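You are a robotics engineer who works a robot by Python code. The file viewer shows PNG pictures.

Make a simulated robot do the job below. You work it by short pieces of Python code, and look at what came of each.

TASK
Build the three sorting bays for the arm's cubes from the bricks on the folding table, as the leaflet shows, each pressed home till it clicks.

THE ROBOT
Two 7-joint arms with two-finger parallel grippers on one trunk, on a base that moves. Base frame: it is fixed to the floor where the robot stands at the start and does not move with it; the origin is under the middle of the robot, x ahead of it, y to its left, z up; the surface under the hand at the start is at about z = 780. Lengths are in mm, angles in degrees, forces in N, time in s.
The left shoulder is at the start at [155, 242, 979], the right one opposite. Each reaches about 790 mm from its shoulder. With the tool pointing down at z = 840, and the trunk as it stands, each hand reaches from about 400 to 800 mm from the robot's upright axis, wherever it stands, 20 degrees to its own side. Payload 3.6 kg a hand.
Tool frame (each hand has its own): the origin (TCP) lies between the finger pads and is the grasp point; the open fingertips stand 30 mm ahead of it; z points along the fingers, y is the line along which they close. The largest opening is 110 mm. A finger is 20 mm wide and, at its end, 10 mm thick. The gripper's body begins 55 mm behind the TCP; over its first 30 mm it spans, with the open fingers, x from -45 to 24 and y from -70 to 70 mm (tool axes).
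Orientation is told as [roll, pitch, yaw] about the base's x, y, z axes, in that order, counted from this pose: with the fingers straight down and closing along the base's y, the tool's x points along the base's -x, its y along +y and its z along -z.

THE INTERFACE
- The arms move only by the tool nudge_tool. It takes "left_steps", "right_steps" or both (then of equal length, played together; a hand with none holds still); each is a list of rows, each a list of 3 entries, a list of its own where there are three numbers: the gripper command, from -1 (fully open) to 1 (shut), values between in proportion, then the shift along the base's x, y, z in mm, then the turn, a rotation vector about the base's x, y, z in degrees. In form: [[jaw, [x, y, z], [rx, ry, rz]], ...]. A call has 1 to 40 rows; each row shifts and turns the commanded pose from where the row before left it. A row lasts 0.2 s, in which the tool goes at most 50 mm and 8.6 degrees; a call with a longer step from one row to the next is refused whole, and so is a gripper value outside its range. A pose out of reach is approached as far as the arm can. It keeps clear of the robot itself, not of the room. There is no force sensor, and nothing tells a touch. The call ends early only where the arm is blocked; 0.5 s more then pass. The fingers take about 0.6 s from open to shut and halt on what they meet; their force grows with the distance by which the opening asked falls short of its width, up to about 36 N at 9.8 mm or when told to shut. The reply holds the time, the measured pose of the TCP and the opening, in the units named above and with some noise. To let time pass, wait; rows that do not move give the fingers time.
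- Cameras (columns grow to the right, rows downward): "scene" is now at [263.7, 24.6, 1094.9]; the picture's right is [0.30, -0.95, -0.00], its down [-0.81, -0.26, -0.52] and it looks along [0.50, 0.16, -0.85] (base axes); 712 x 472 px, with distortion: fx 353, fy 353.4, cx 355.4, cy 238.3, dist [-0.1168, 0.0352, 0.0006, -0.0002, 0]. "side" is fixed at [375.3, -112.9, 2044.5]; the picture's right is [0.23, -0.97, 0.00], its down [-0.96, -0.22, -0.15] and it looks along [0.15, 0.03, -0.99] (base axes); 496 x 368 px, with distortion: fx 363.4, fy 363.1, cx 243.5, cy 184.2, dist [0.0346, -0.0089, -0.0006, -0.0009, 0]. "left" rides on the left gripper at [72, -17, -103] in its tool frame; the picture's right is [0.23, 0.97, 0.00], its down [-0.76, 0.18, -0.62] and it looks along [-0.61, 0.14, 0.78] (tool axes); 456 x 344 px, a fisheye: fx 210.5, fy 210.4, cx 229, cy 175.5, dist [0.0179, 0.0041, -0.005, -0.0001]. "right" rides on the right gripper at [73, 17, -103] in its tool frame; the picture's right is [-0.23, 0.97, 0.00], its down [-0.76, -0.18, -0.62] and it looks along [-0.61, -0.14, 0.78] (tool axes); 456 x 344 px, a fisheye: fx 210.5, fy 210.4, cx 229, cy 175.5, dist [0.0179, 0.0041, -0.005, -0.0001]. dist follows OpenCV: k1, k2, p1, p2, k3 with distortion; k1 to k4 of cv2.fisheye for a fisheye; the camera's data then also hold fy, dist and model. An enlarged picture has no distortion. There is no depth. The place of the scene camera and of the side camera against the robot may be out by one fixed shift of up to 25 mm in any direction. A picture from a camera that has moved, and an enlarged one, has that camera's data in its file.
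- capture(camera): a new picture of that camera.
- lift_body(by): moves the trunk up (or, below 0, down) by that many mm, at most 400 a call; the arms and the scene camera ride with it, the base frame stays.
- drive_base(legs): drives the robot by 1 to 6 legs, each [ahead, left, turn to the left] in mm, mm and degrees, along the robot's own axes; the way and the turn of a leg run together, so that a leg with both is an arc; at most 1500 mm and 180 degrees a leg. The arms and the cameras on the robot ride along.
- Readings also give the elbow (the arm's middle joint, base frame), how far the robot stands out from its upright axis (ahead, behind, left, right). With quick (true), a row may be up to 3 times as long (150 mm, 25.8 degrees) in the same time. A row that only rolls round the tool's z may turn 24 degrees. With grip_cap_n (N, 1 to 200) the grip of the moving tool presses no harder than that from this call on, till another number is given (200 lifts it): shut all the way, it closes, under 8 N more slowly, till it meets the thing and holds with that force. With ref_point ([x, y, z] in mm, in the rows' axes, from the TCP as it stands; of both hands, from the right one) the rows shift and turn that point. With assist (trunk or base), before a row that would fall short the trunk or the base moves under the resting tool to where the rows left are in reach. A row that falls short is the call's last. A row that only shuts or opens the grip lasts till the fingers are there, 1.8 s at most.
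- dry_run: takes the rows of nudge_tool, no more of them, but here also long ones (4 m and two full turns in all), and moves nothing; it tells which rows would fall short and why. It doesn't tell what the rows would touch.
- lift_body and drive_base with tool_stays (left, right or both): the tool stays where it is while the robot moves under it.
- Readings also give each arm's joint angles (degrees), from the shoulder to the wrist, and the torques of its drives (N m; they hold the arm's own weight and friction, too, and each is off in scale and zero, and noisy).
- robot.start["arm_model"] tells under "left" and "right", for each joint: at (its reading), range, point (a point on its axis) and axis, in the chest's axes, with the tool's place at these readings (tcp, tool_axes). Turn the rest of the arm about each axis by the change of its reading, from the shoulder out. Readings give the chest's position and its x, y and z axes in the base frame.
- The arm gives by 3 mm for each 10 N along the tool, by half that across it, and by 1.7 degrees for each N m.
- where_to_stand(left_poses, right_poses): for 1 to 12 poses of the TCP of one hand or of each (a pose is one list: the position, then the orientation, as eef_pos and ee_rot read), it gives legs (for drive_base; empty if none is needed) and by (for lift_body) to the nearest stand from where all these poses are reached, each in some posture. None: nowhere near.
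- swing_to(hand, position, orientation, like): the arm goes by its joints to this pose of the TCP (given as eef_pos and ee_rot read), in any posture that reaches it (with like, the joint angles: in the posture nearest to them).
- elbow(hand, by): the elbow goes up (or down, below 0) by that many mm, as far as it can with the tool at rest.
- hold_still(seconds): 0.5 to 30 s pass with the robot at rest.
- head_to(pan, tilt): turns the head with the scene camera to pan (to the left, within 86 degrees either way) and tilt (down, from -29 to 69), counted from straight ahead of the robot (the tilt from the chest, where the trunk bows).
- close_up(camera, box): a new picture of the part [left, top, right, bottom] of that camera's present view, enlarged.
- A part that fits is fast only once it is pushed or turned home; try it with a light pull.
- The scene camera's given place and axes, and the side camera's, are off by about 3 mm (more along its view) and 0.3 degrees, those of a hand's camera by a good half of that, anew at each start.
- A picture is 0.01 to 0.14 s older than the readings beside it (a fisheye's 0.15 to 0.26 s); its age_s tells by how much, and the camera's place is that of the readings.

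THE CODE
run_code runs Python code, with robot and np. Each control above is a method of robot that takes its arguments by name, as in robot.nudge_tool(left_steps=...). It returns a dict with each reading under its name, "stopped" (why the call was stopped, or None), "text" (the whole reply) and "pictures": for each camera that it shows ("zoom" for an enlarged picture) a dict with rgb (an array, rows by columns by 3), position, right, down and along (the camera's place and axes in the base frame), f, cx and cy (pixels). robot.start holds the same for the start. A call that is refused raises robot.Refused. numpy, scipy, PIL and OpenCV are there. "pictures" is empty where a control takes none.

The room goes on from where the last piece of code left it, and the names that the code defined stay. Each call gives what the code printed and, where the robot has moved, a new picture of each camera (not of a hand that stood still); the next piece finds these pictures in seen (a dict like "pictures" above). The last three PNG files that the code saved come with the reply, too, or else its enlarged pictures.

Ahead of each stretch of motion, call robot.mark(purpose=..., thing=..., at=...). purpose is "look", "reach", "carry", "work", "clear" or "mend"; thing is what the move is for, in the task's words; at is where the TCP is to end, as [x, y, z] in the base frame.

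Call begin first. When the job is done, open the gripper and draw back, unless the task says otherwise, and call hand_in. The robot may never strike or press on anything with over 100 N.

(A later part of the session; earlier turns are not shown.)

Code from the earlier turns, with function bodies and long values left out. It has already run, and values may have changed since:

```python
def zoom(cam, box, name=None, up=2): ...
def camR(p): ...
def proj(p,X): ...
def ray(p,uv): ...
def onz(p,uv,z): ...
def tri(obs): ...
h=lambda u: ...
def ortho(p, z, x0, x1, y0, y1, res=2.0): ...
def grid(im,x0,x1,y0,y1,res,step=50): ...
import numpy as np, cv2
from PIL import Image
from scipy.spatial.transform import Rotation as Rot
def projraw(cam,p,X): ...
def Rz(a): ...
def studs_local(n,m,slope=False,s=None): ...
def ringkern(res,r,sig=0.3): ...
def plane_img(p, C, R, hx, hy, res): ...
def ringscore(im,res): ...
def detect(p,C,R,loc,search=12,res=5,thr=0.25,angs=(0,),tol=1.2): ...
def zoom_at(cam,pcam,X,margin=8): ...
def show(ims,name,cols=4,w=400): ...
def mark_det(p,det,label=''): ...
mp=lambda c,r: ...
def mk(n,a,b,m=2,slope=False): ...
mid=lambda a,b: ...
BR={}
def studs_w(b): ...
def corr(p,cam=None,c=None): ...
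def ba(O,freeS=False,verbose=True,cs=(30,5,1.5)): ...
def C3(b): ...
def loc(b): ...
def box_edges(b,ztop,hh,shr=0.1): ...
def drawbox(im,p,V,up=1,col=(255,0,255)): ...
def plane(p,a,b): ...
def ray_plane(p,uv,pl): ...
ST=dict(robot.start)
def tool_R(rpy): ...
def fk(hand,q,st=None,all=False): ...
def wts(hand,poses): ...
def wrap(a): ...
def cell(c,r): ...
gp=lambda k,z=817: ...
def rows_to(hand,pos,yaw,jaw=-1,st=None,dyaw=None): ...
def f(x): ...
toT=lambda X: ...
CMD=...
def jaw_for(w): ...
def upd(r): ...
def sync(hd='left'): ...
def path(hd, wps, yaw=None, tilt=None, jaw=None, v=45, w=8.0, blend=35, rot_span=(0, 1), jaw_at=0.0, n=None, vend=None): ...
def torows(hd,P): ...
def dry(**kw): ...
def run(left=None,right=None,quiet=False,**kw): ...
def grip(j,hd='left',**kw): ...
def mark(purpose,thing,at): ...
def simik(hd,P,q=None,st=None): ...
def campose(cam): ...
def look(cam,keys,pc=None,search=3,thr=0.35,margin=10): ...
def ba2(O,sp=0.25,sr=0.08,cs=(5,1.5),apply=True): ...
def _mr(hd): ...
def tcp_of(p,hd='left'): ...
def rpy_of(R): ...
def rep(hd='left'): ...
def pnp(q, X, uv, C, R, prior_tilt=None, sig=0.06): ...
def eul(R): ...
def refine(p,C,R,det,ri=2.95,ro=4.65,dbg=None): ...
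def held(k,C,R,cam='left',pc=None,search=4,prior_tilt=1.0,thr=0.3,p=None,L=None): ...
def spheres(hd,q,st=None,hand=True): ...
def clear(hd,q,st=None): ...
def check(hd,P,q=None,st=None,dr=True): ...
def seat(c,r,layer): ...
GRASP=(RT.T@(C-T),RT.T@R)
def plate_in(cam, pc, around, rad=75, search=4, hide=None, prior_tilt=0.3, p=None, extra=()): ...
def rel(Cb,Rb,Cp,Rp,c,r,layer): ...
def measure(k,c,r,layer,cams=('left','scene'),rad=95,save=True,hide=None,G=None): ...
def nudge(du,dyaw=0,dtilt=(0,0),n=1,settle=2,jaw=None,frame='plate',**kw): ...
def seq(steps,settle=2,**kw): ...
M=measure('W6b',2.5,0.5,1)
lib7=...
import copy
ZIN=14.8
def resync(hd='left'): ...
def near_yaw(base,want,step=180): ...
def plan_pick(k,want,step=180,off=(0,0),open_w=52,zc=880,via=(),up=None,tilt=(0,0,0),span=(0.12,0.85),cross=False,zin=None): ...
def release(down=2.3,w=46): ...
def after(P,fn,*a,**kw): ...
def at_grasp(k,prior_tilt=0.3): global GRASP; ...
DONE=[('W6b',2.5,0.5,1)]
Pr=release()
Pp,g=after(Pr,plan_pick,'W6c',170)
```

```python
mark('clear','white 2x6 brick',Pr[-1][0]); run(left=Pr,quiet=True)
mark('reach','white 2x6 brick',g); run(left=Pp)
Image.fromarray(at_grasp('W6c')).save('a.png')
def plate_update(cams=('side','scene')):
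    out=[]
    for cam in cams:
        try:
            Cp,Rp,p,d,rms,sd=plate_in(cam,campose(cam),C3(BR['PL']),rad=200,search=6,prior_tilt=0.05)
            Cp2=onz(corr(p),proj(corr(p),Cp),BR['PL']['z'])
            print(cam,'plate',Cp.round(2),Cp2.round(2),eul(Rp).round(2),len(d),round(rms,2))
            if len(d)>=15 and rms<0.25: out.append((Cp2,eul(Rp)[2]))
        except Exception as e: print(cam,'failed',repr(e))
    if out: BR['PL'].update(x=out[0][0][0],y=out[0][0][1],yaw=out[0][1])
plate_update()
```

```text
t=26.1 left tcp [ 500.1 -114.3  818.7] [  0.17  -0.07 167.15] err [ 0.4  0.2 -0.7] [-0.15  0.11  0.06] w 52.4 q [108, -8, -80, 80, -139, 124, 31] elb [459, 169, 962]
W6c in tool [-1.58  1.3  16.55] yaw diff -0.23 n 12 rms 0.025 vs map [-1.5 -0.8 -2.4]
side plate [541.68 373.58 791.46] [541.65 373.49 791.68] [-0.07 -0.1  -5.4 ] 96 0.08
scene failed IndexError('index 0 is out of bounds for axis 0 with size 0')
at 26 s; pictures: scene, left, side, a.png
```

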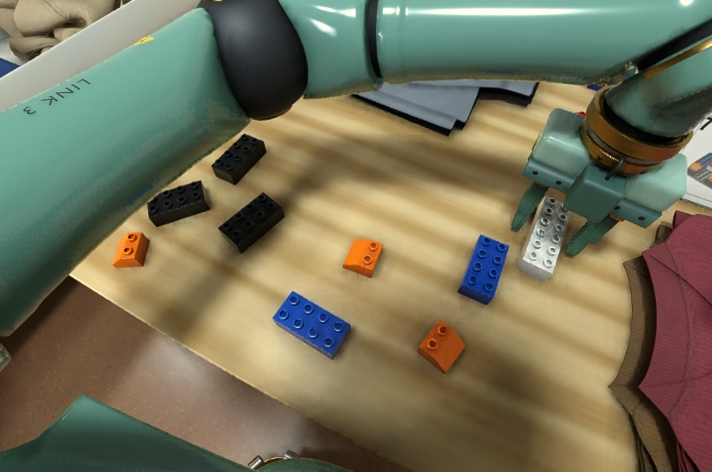

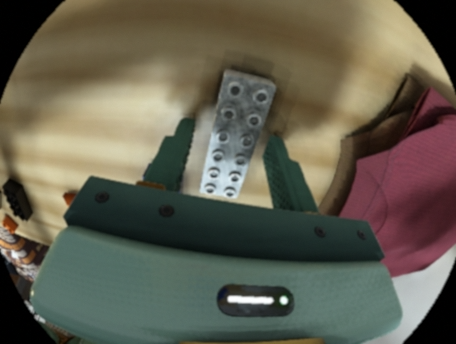

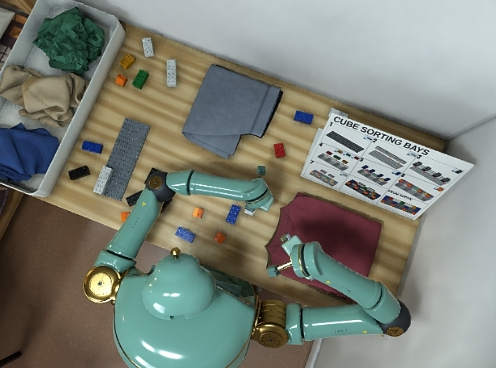

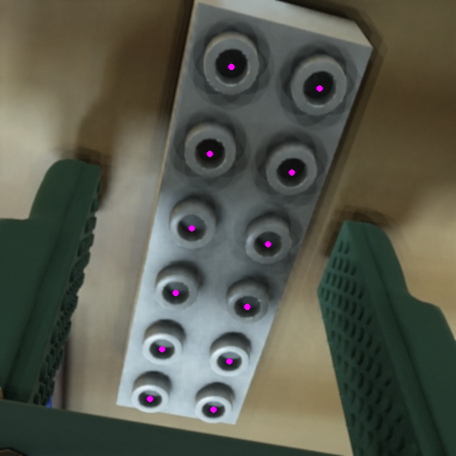

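```python
lib8=r'''
BIAS=np.array([-1.0,-1.3,-1.4])
def close_on(k,want=(0,0,None),**kw):
    c=CMD['left']; w=np.array([want[0],want[1],want[2] or ZIN]); d=ST['left_R']@(GRASP[0]-w)
    p=c['pos']+d
    Ps=[(p,c['R'],1.0,c['yaw'])]*2
    if np.linalg.norm(d)>3.5: Ps=[(p,c['R'],c['jaw'],c['yaw'])]+Ps
    run(left=Ps,**kw); return at_grasp(k,prior_tilt=1.0)
def plan_carry(k,c_,r_,layer,yawq,hover=(0,0,8),zc=None,via=(),span=(0.1,0.85),rise=45):
    # yawq: wanted hand yaw, roughly; brick is brought square to the plate
    c=CMD['left']; Rp=Rz(BR['PL']['yaw'])
    Rb_now=c['R']@GRASP[1]; yb=eul(Rb_now)[2]
    ybt=near_yaw(BR['PL']['yaw'],yb+(yawq-c['yaw']),90)
    Rt=Rz(ybt)@GRASP[1].T
    yaw=c['yaw']+(ybt-yb); tilt=np.degrees(Rot.from_matrix(Rt@tool_R([0,0,yaw]).T).as_rotvec())
    tg=seat(c_,r_,layer)+BIAS+Rp@np.array(hover,float)-Rt@GRASP[0]
    zc=zc or max(tg[2]+rise,880)
    P=path('left',[[*c['pos'][:2],zc]]+list(via)+[[tg[0],tg[1],zc],tg],yaw=yaw,tilt=tilt,rot_span=span,blend=28)
    return P+[P[-1]]*3,tg
def level_grasp(gt=None):
    # the brick lay flat on the table: its tilt in the hand follows from that
    global GRASP
    RT=ST['left_R']; Rb=RT@GRASP[1]; GRASP=(GRASP[0],RT.T@Rz(eul(Rb)[2]))
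def hidden(extra=()):
    L=loc(BR['PL']); cc=L[:,0]/16+8.5; rr=2.5-L[:,1]/16; m=np.zeros(len(L),bool)
    for k,c_,r_,l in list(DONE)+list(extra):
        n,w=dims(k); m|=(abs(cc-c_)<n/2)&(abs(rr-r_)<w/2)
    return m
def dims(k):
    n=BR[k]['n']; return (2,n) if k[0] in'KB' else (n,2)
'''
exec(lib8)
im=close_on('W6c'); level_grasp(); resync()
Pp,tg=plan_carry('W6c',8.5,0.5,1,175,hover=(5,0,8))
check('left',Pp); print(tg)
```

```text
t=26.7 left tcp [ 499.4 -114.8  817.7] [ -0.02   0.32 167.21] err [1.6 0.6 0. ] [-0.05 -0.32  0.11] w 30.8 q [108, -8, -80, 81, -140, 124, 32] elb [460, 172, 960]
W6c in tool [-1.15 -0.04 15.01] yaw diff -0.24 n 12 rms 0.026 vs map [-1.3 -0.1 -2. ]
19 rows; end q [112, 70, -82, 101, -130, 121, -15] maxerr 0.2 elb [289, 525, 983] clear {'tray': 79, 'clothes': 59} every row is in reach
[549.69361159 403.44339767 832.49062815]
at 27 s; pictures: scene, left, side, 428_zoom.png
```

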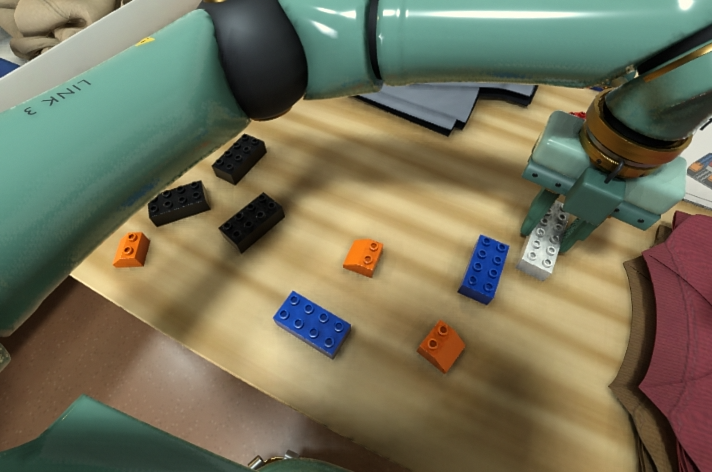

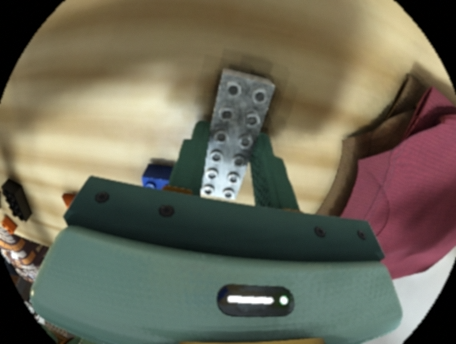

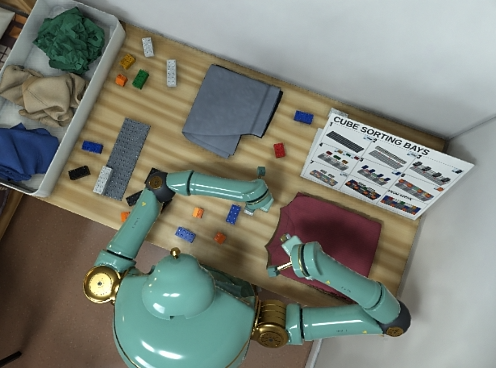

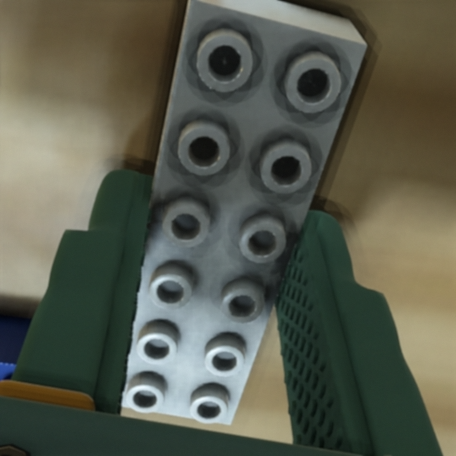

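```python
CUR=('W6c',8.5,0.5,1)
def meas(cams=('left','scene'),**kw):
    global M,REL,ANG
    M=measure(*CUR,cams=cams,hide=hidden([CUR]),**kw)
    REL=np.mean([v[0] for v in M.values()],0); ANG=np.mean([v[1] for v in M.values()],0)
    return REL
mark('carry','white 2x6 brick',tg); run(left=Pp)
meas(rad=105)
```

```text
t=30.8 left tcp [548.1 403.7 831.3] [  0.19   0.29 175.08] err [-1.6  0.3 -1.2] [-0.21  0.05  0.24] w 30.8 q [112, 70, -82, 101, -130, 120, -15] elb [288, 525, 980]
left: rel [ 2.9  -0.02  7.  ] ang [-0.21  0.27  0.44] | brick n=12 rms=0.03 in tool [-1.13  0.05 14.85] | plate n=24 rms=0.08 [541.15 372.22 790.11] [ 0.19 -0.19 -5.58] age 0.18
scene: rel [ 2.96 -0.03  6.31] ang [-0.3   0.06  0.38] | brick n=9 rms=0.02 in tool [-0.39 -1.44 14.12] | plate n=53 rms=0.04 [541.97 373.56 791.64] [ 0.02 -0.06 -5.43] age 0.1
at 31 s; pictures: scene, left, side, a.png
```

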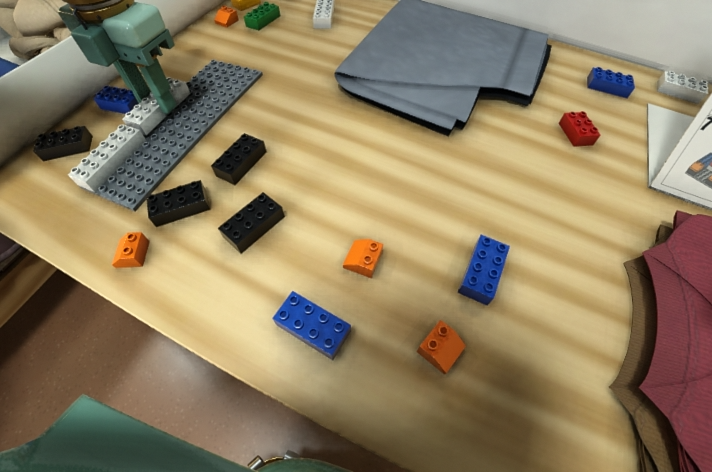

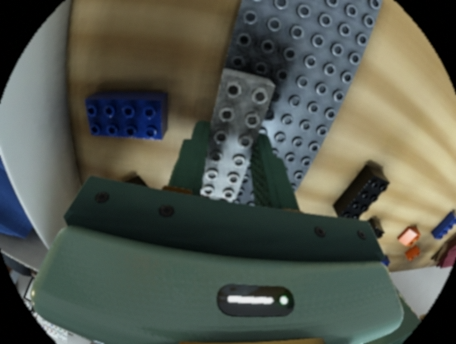

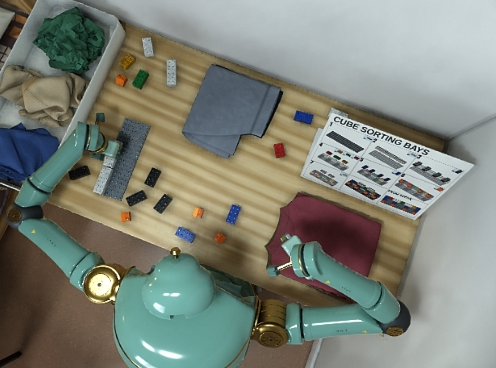

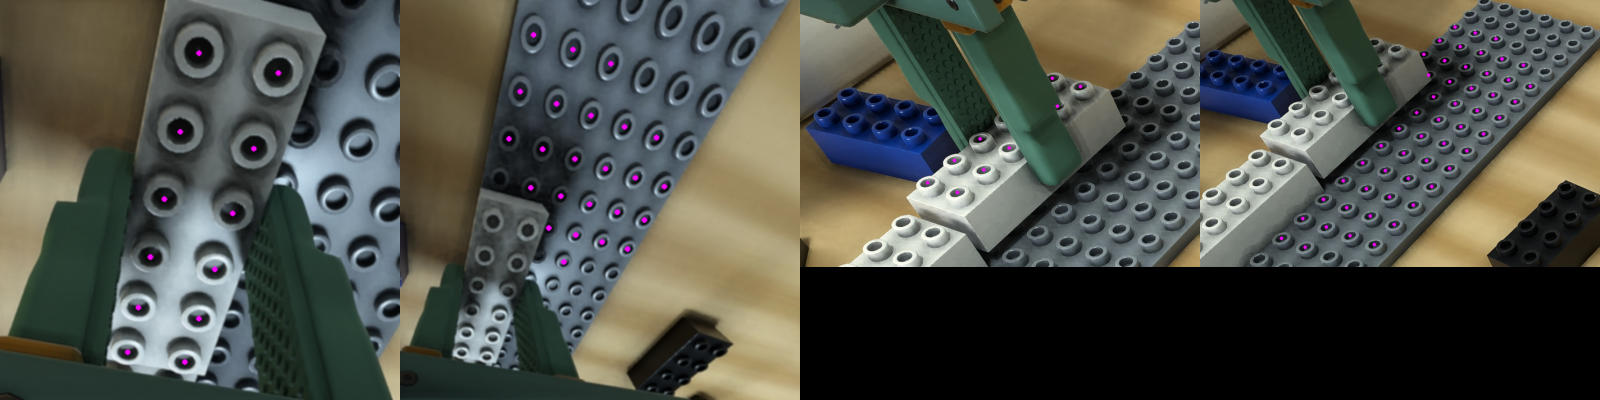

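```python
def glide(steps,settle=3,**kw):
    # steps: (du,dv,dz,dyaw,tu,tv), about the brick's bottom centre
    c=CMD['left']; Rp=Rz(BR['PL']['yaw']); p=c['pos'].copy(); R=c['R'].copy(); y=c['yaw']; P=[]
    for s in steps:
        s=np.r_[s,np.zeros(6-len(s))]
        piv=R@(GRASP[0]+[0,0,23.7]); Q=Rot.from_rotvec(np.radians(Rp@np.array([s[4],s[5],s[3]]))).as_matrix()
        p=p+Rp@s[:3]+piv-Q@piv; R=Q@R; y+=s[3]; P.append((p,R,c['jaw'],y))
    mark('work',NAME[CUR[0]],p)
    return run(left=P+[P[-1]]*settle,**kw)
NAME={k:{'W':'white','K':'black','B':'blue','R':'red','G':'green','Y':'yellow','O':'orange'}[k[0]]+(' slope brick' if k[0]=='O' else ' 2x%d brick'%BR[k]['n']) for k in BR if k!='PL'}
def touch(zend=3.0,tilt=True,bias=(0,0)):
    u,v,z=REL; u-=bias[0]; v-=bias[1]; a=ANG.copy()
    if not tilt: a[:2]=0
    d1=max(z-5.3,0)
    glide([(-u*0.6,-v*0.6,-d1*0.5,-a[2]*0.6,-a[0]*0.6,-a[1]*0.6),(-u*0.4,-v*0.4,-d1*0.5,-a[2]*0.4,-a[0]*0.4,-a[1]*0.4),(0,0,(zend-z+d1)*0.5),(0,0,(zend-z+d1)*0.5)])
touch(); meas(rad=105)
```

```text
t=32.2 left tcp [544.2 403.4 828.9] [ -0.33   0.13 174.47] err [-2.5 -0.1  0.1] [0.09 0.35 0.04] w 30.8 q [111, 71, -82, 102, -130, 120, -15] elb [283, 525, 982]
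left: rel [-0.03 -0.17  3.85] ang [0.28 0.06 0.04] | brick n=12 rms=0.03 in tool [-1.12  0.04 14.82] | plate n=23 rms=0.10 [539.9  372.01 790.94] [ 0.23  0.15 -5.78] age 0.194
scene: rel [ 0.   -0.22  3.64] ang [0.22 0.2  0.  ] | brick n=8 rms=0.04 in tool [ 0.41 -1.55 14.57] | plate n=53 rms=0.04 [541.74 373.39 791.53] [ 0.03 -0.06 -5.55] age 0.114
at 32 s; pictures: scene, left, side, a.png
```

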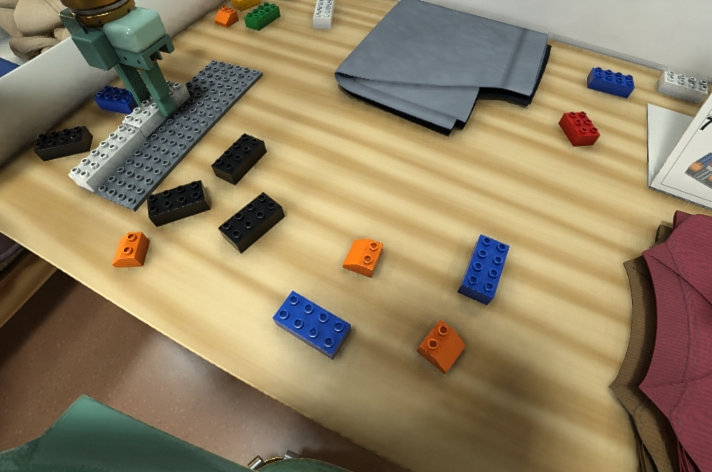

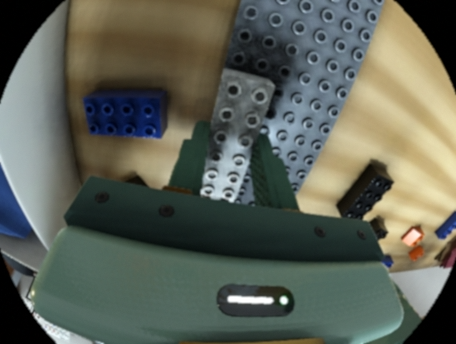

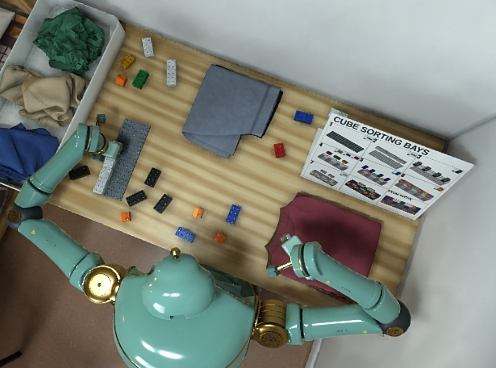

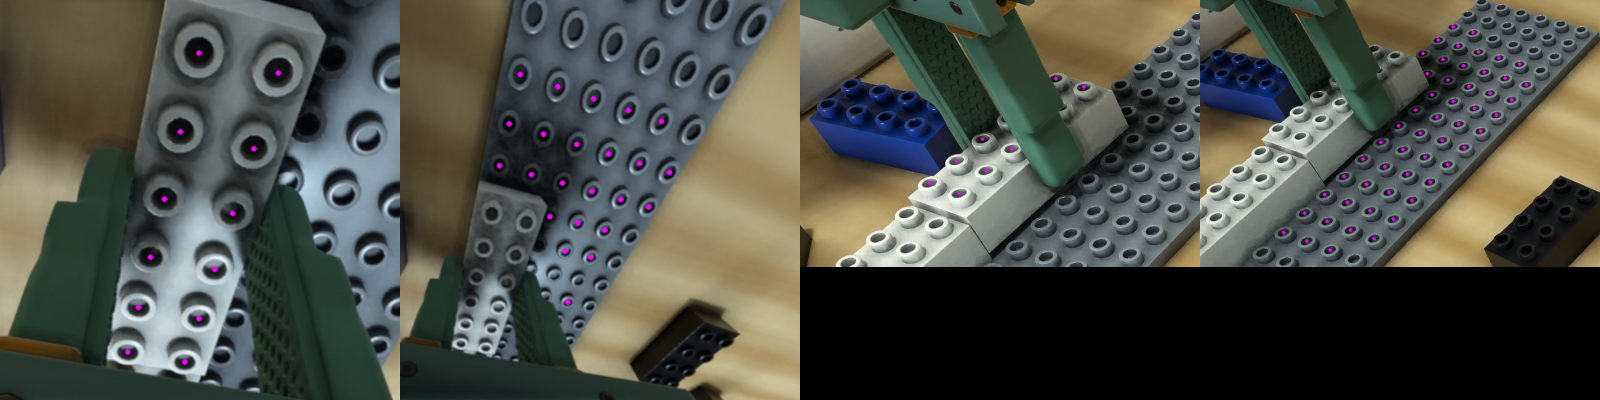

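```python
def press(lag=15,zc=3.0):
    global LAG
    d=zc+lag; LAG=lag
    glide([(0,0,-d*0.2),(0,0,-d*0.3),(0,0,-d*0.3),(0,0,-d*0.2)],settle=3); print(ST['left_joint torques'])
def pull(up=2.2):
    d=LAG+up
    glide([(0,0,d*0.4),(0,0,d*0.4),(0,0,d*0.2)],settle=3)
press(); meas(rad=105)
if REL[2]<0.7:
    pull(); meas(rad=105)
```

```text
t=33.7 left tcp [545.3 403.5 825.1] [ -0.45   0.52 174.5 ] err [-1.3 -0.  14.3] [ 0.17 -0.05  0.07] w 30.8 q [110, 71, -82, 102, -130, 119, -15] elb [284, 529, 978]
[-0.62, -1.99, -2.32, 0.8, 0.58, -0.34, 0.03]
left: rel [ 0.05 -0.21  0.85] ang [0.55 0.18 0.01] | brick n=12 rms=0.04 in tool [-1.08  0.02 14.75] | plate n=23 rms=0.07 [541.23 372.11 790.28] [ 0.05 -0.15 -5.71] age 0.192
scene: rel [ 0.08 -0.15  0.  ] ang [ 0.41 -0.05 -0.07] | brick n=8 rms=0.03 in tool [-0.76 -1.32 14.21] | plate n=53 rms=0.04 [541.7  373.33 791.71] [ 0.01 -0.05 -5.54] age 0.112
t=35.0 left tcp [546.3 404.3 828.1] [ -0.35   0.04 174.58] err [-0.4  0.8  0.1] [0.12 0.44 0.15] w 30.8 q [111, 70, -82, 102, -130, 120, -15] elb [287, 528, 979]
left: rel [ 0.03 -0.19  0.87] ang [0.48 0.26 0.01] | brick n=12 rms=0.03 in tool [-1.1   0.04 14.79] | plate n=23 rms=0.08 [541.93 372.86 793.28] [ 0.02  0.28 -5.62] age 0.19
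scene: rel [-0.03 -0.22  0.1 ] ang [ 0.46 -0.02 -0.01] | brick n=8 rms=0.03 in tool [ 0.15 -0.95 14.3 ] | plate n=53 rms=0.05 [543.34 373.7  794.64] [-0.15  0.45 -5.51] age 0.11
at 35 s; pictures: scene, side, a.png
```

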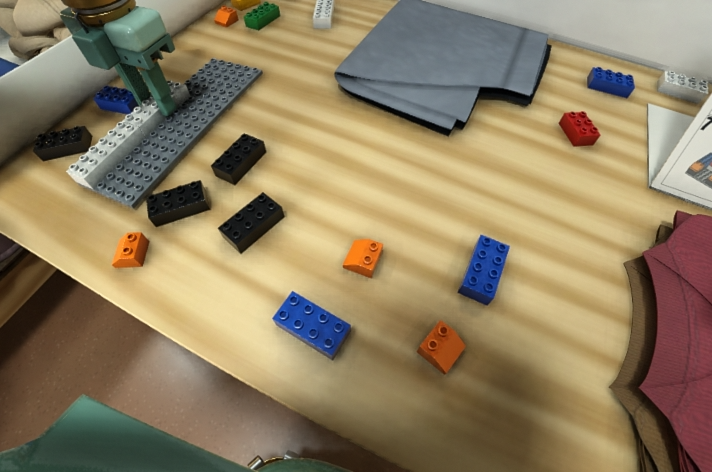

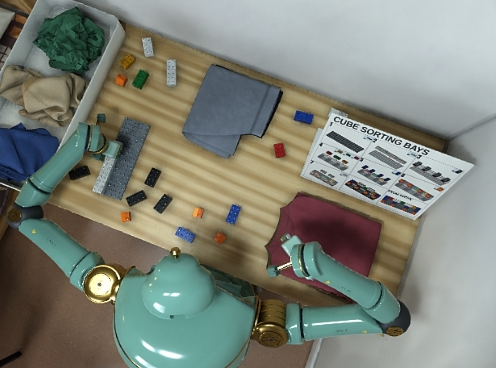

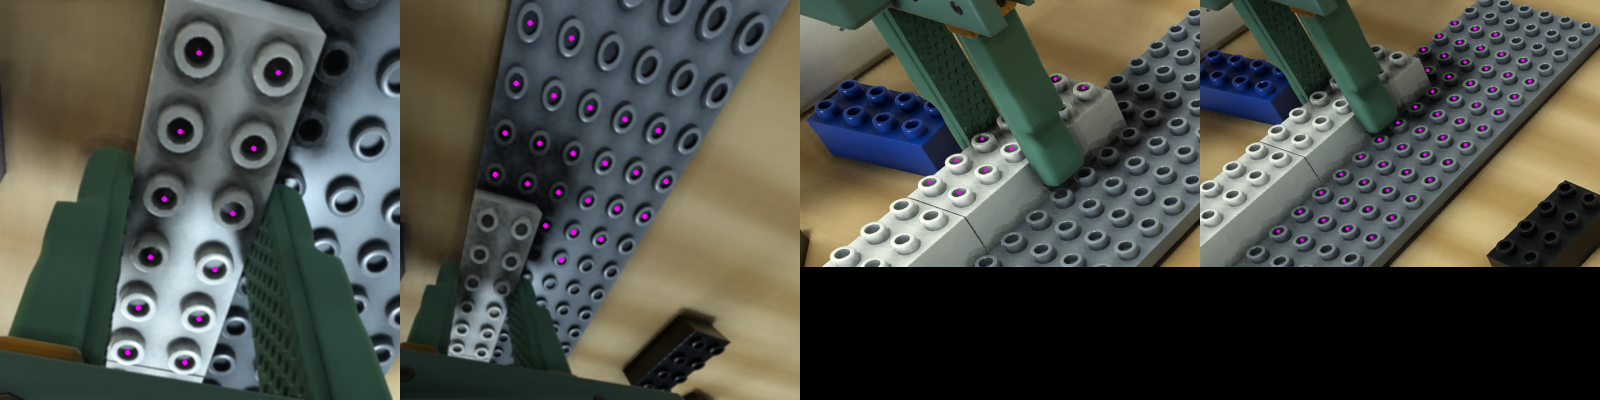

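```python
p=zoom('scene',[70,85,188,163],'b.png')
pc=campose('left'); t,a,Cb,Rb,Cp,Rp=M['left']
p=zoom_at('left',corr(pc,'left'),studs_w(BR['PL'])[30:96],margin=4); q=corr(p)
d=detect(q,Cp,Rp,loc(BR['PL']),search=1,thr=0.3,tol=0.7); dbg=[]; d=refine(q,Cp,Rp,d,dbg=dbg)
im,ok,nx,ny=plane_img(q,Cp+Rp@np.array([40,0,0]),Rp,76,50,10)
for k,uv,s in d:
    dd=ray(q,uv); X=q['position']+dd*((Cp-q['position'])@Rp[:,2])/(dd@Rp[:,2]); l=Rp.T@(X-Cp)
    cv2.circle(im,(int(((l[0]-40)*10+nx)*8),int((l[1]*10+ny)*8)),int(2.9*10*8),(255,0,255),1,cv2.LINE_AA,3)
    l0=loc(BR['PL'])[k]; cv2.putText(im,'%.2f %.2f'%tuple((l-l0)[:2]),(int((l[0]-40)*10+nx)-45,int(l[1]*10+ny)+65),0,0.5,(255,255,0),1)
Image.fromarray(im).save('a.png')
```

```text
at 35 s; pictures: b.png, a.png
```

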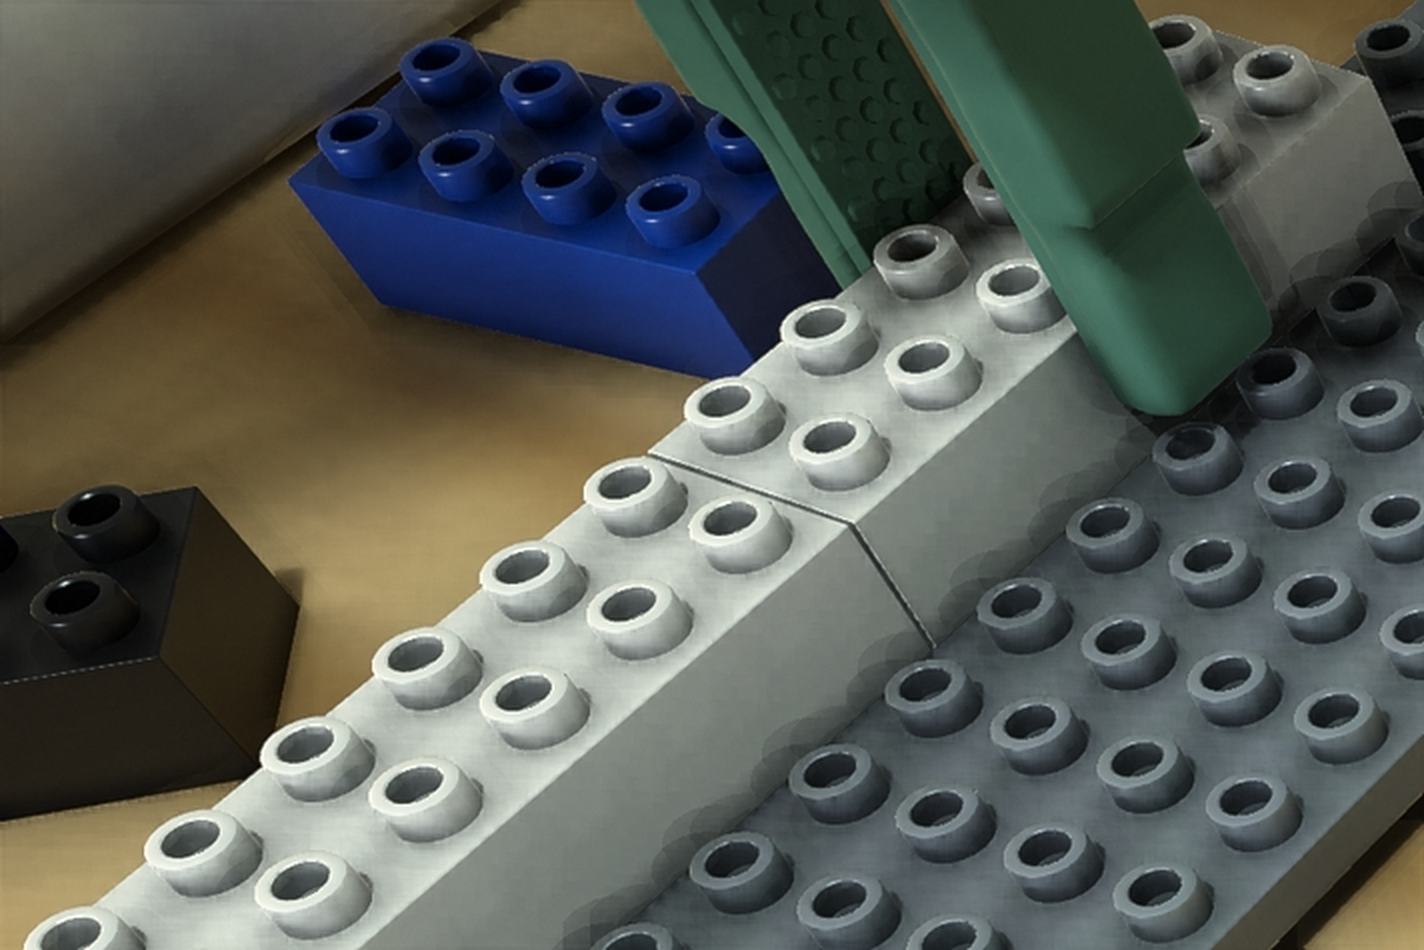

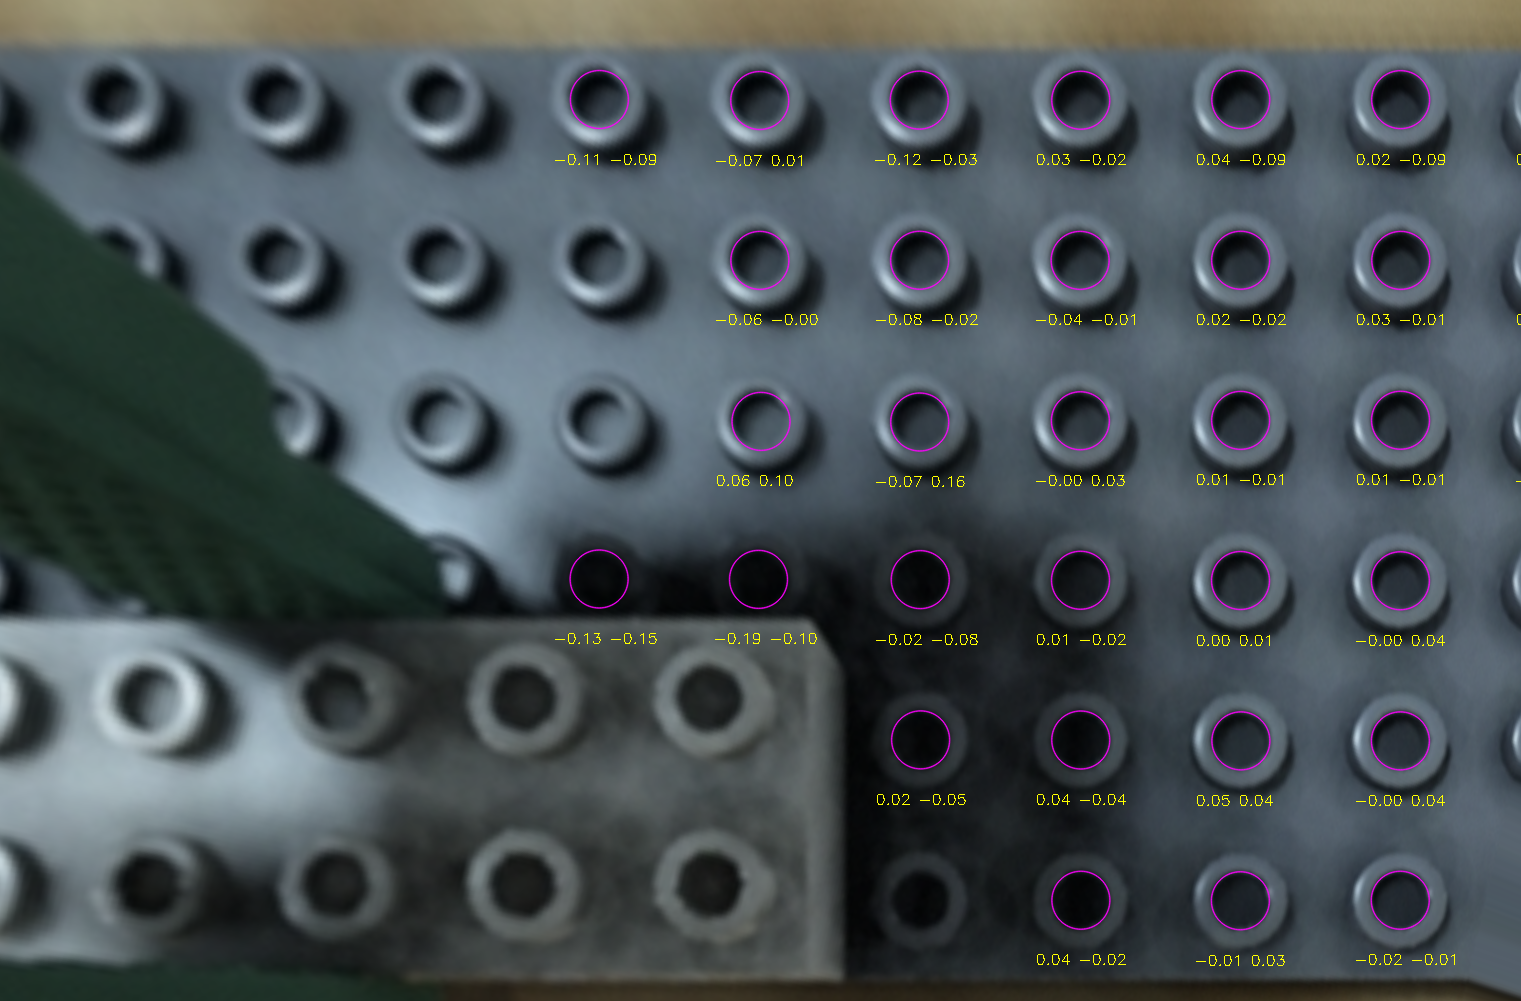

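```python
DONE.append(CUR); resync()
Pr=release(down=2.9)
Pu=after(Pr,path,'left',[[546,404,880],[560,380,905]],jaw=jaw_for(52),jaw_at=0.3,blend=20)
mark('clear','white 2x6 brick',Pu[-1][0]); run(left=Pr+Pu)
plate_update(('scene','side'))
gy=lambda k,y,z=819:[BR[k]['x'],BR[k]['y'],z,0,0,wrap(near_yaw(BR[k]['yaw'],y))]
pl=lambda c,r,l,y:[*cell(c,r),806+19.2*l,0,0,y]
KS=[pl(0.5,3.5,1,85),pl(16.5,3.5,1,85)]
for name,ps in [
 ('W6a+far end',[gy('W6a',170),pl(14.5,.5,1,175)]),
 ('W6a+far end+K',[gy('W6a',170),pl(14.5,.5,1,175)]+KS+[gy(k,130) for k in('K1','K2','K3','K4')]),
 ('far end+K+R',KS+[gy(k,130) for k in('K1','K2','K3','K4','R')]+[pl(3,.5,2,175)]),
 ('GY',[gy('G',170),gy('Y',170),pl(8.5,.5,2,175),pl(14,.5,2,175)]),
 ('GYR',[gy('G',170),gy('Y',170),gy('R',170),pl(8.5,.5,2,175),pl(14,.5,2,175),pl(3,.5,2,175)]),
 ('far all',[gy(k,170) for k in('G','Y','O1','W6a','W4a')]),
 ('far all+mid',[gy(k,170) for k in('G','Y','O1','W6a','W4a')]+[pl(8.5,.5,2,175),pl(14,.5,2,175)]),
 ('B near',[gy(k,170) for k in('B1','B2','B4')]+[pl(0.5,1.5,2,175),pl(16.5,1.5,2,175)]),
 ('O near',[gy(k,170) for k in('O2','O3','O4')]+[pl(0.5,4.5,2,85),pl(11.5,4.5,2,85)]),
 ]: print(name,wts('left',ps).replace('\n',' '))
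```

```text
t=36.9 left tcp [558.6 378.5 902.8] [ -0.22   0.09 174.54] err [-1.4 -1.5 -2.2] [-0.14 -0.04 -0.05] w 52.3 q [122, 64, -82, 98, -133, 134, -21] elb [309, 508, 1009]
scene plate [543.18 373.36 791.56] [543.07 373.23 791.68] [ 0.04 -0.05 -5.55] 83 0.05
side plate [542.72 373.26 791.71] [542.73 373.27 791.68] [-0.02 -0.17 -5.55] 80 0.09
W6a+far end legs: [[150.0, 225.0, 0.0], [0.0, 0.0, -60.0]] by: 100.0
W6a+far end+K legs: [[150.0, 300.0, 0.0], [0.0, 0.0, -90.0]] by: 300.0
far end+K+R legs: [[75.0, 0.0, 0.0], [0.0, 0.0, -60.0]] by: 200.0
GY legs: [[225.0, 525.0, 0.0], [0.0, 0.0, -60.0]] by: 200.0
GYR legs: None by: None
far all legs: [[150.0, 300.0, 0.0], [0.0, 0.0, -60.0]] by: 100.0
far all+mid legs: [[225.0, 525.0, 0.0], [0.0, 0.0, -60.0]] by: 200.0
B near legs: [[0.0, 75.0, 0.0]] by: 0.0
O near legs: [] by: 100.0
at 37 s; pictures: scene, left, side, 476_zoom.png, 478_zoom.png
```

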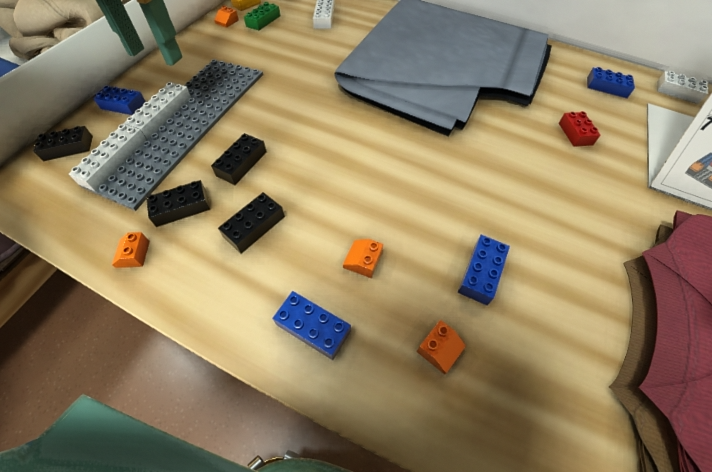

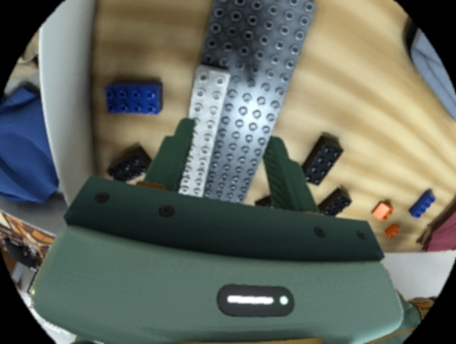

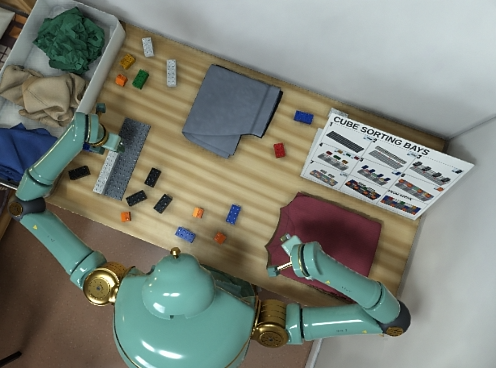

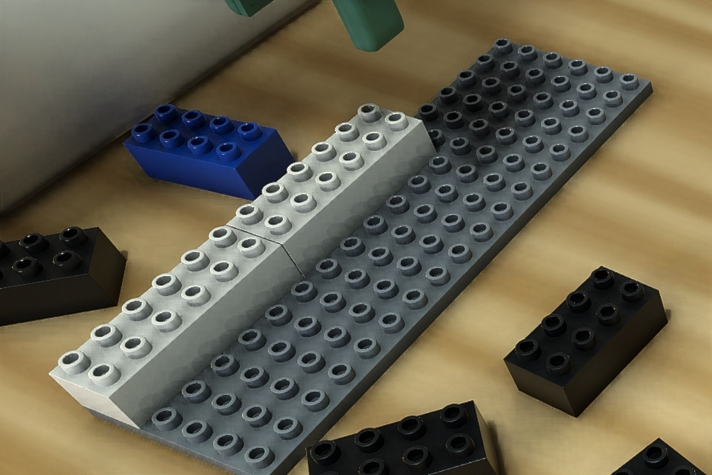

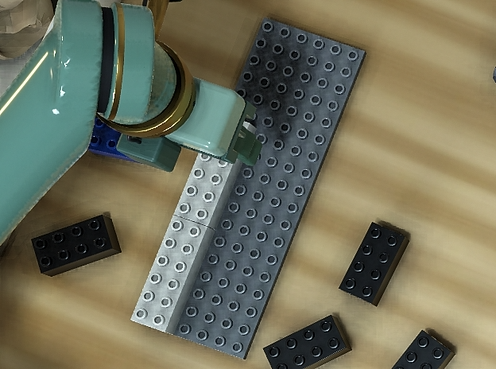

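```python
mark('reach','white 2x6 brick',[BR['W6a']['x'],BR['W6a']['y'],819])
r=upd(robot.lift_body(by=200,tool_stays='both')); print(r['text'])
rep('left'); rep('right')
```

```text
t: 40.5
left_eef_pos: [558.2, 378.3, 901.4]
left_ee_rot: [-0.2, 0.1, 174.4]
left_grip_width: 52.3
left_joint angles: [84.0, 51.4, -83.5, 75.4, -128.4, 99.7, -12.2]
left_joint torques: [16.43, 2.23, 6.74, 1.05, -0.06, 0.1, 0.0]
left_elbow: [283.8, 466.4, 1132.1]
right_eef_pos: [355.4, -269.3, 985.3]
right_ee_rot: [0.0, 0.1, -39.8]
right_grip_width: 110.2
right_joint angles: [113.8, 67.8, -108.7, 135.6, -119.8, 99.4, -103.8]
right_joint torques: [10.78, -1.34, 4.64, 0.15, -0.01, 0.01, 0.11]
right_elbow: [213.3, -520.0, 1207.5]
trunk travel left (down, up): [-300.0, 463.0]
robot x, y, heading: [-0.4, -1.1, -0.0]
stands out: [659.0, 271.0, 532.0, 586.0]
chest position: [54.4, 1.1, 1184.3]
chest axes: [[0.9888, 0.0, -0.1494], [0.0, 1.0, 0.0], [0.1494, 0.0, 0.9888]]
head pan, tilt: [17.6, 58.4]
t=40.5 left tcp [557.9 378.3 901.3] [ -0.13   0.04 174.5 ] err [-2.1 -1.7 -3.7] [-0.22  0.03 -0.08] w 52.3 q [84, 51, -84, 75, -128, 100, -12] elb [284, 466, 1132]
t=40.5 right tcp [ 353.5 -267.8  984.9] [  0.08  -0.02 -39.93] err [ 1.7  2.2 -0.5] [0.01 0.02 0.06] w 110.2 q [114, 68, -109, 136, -120, 99, -104] elb [213, -520, 1208]
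at 40 s; pictures: scene, side
```

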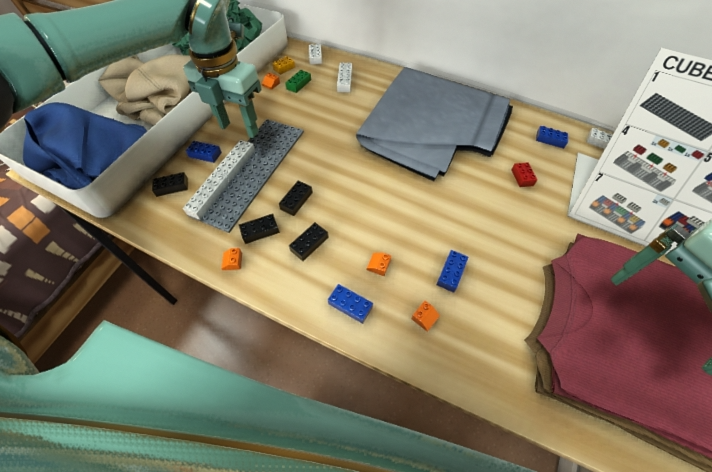

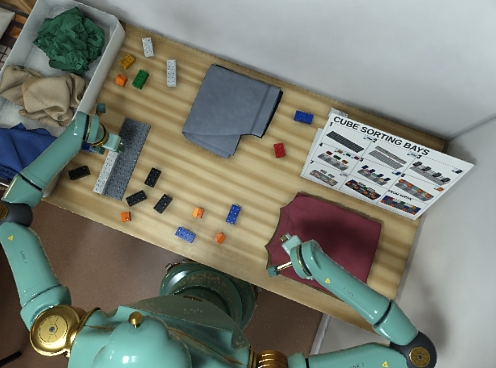

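```python
a=corr(zoom('side',[130,240,300,368],'a.png'),'side')
b_=corr(zoom('scene',[0,150,330,400],'b.png'),'scene')
pc=campose('right'); Image.fromarray(cv2.resize(pc['rgb'],None,fx=2,fy=2)).save('c.png')
print(wts('left',[gy('W6a',170)]),wts('right',[gy('W4b',-100)]))
```

```text
legs: [[150.0, 225.0, 0.0], [0.0, 0.0, -60.0]]
by: -100.0 legs: [[75.0, -225.0, 0.0], [0.0, 0.0, 60.0]]
by: -100.0
at 40 s; pictures: scene, side, a.png, b.png, c.png
```

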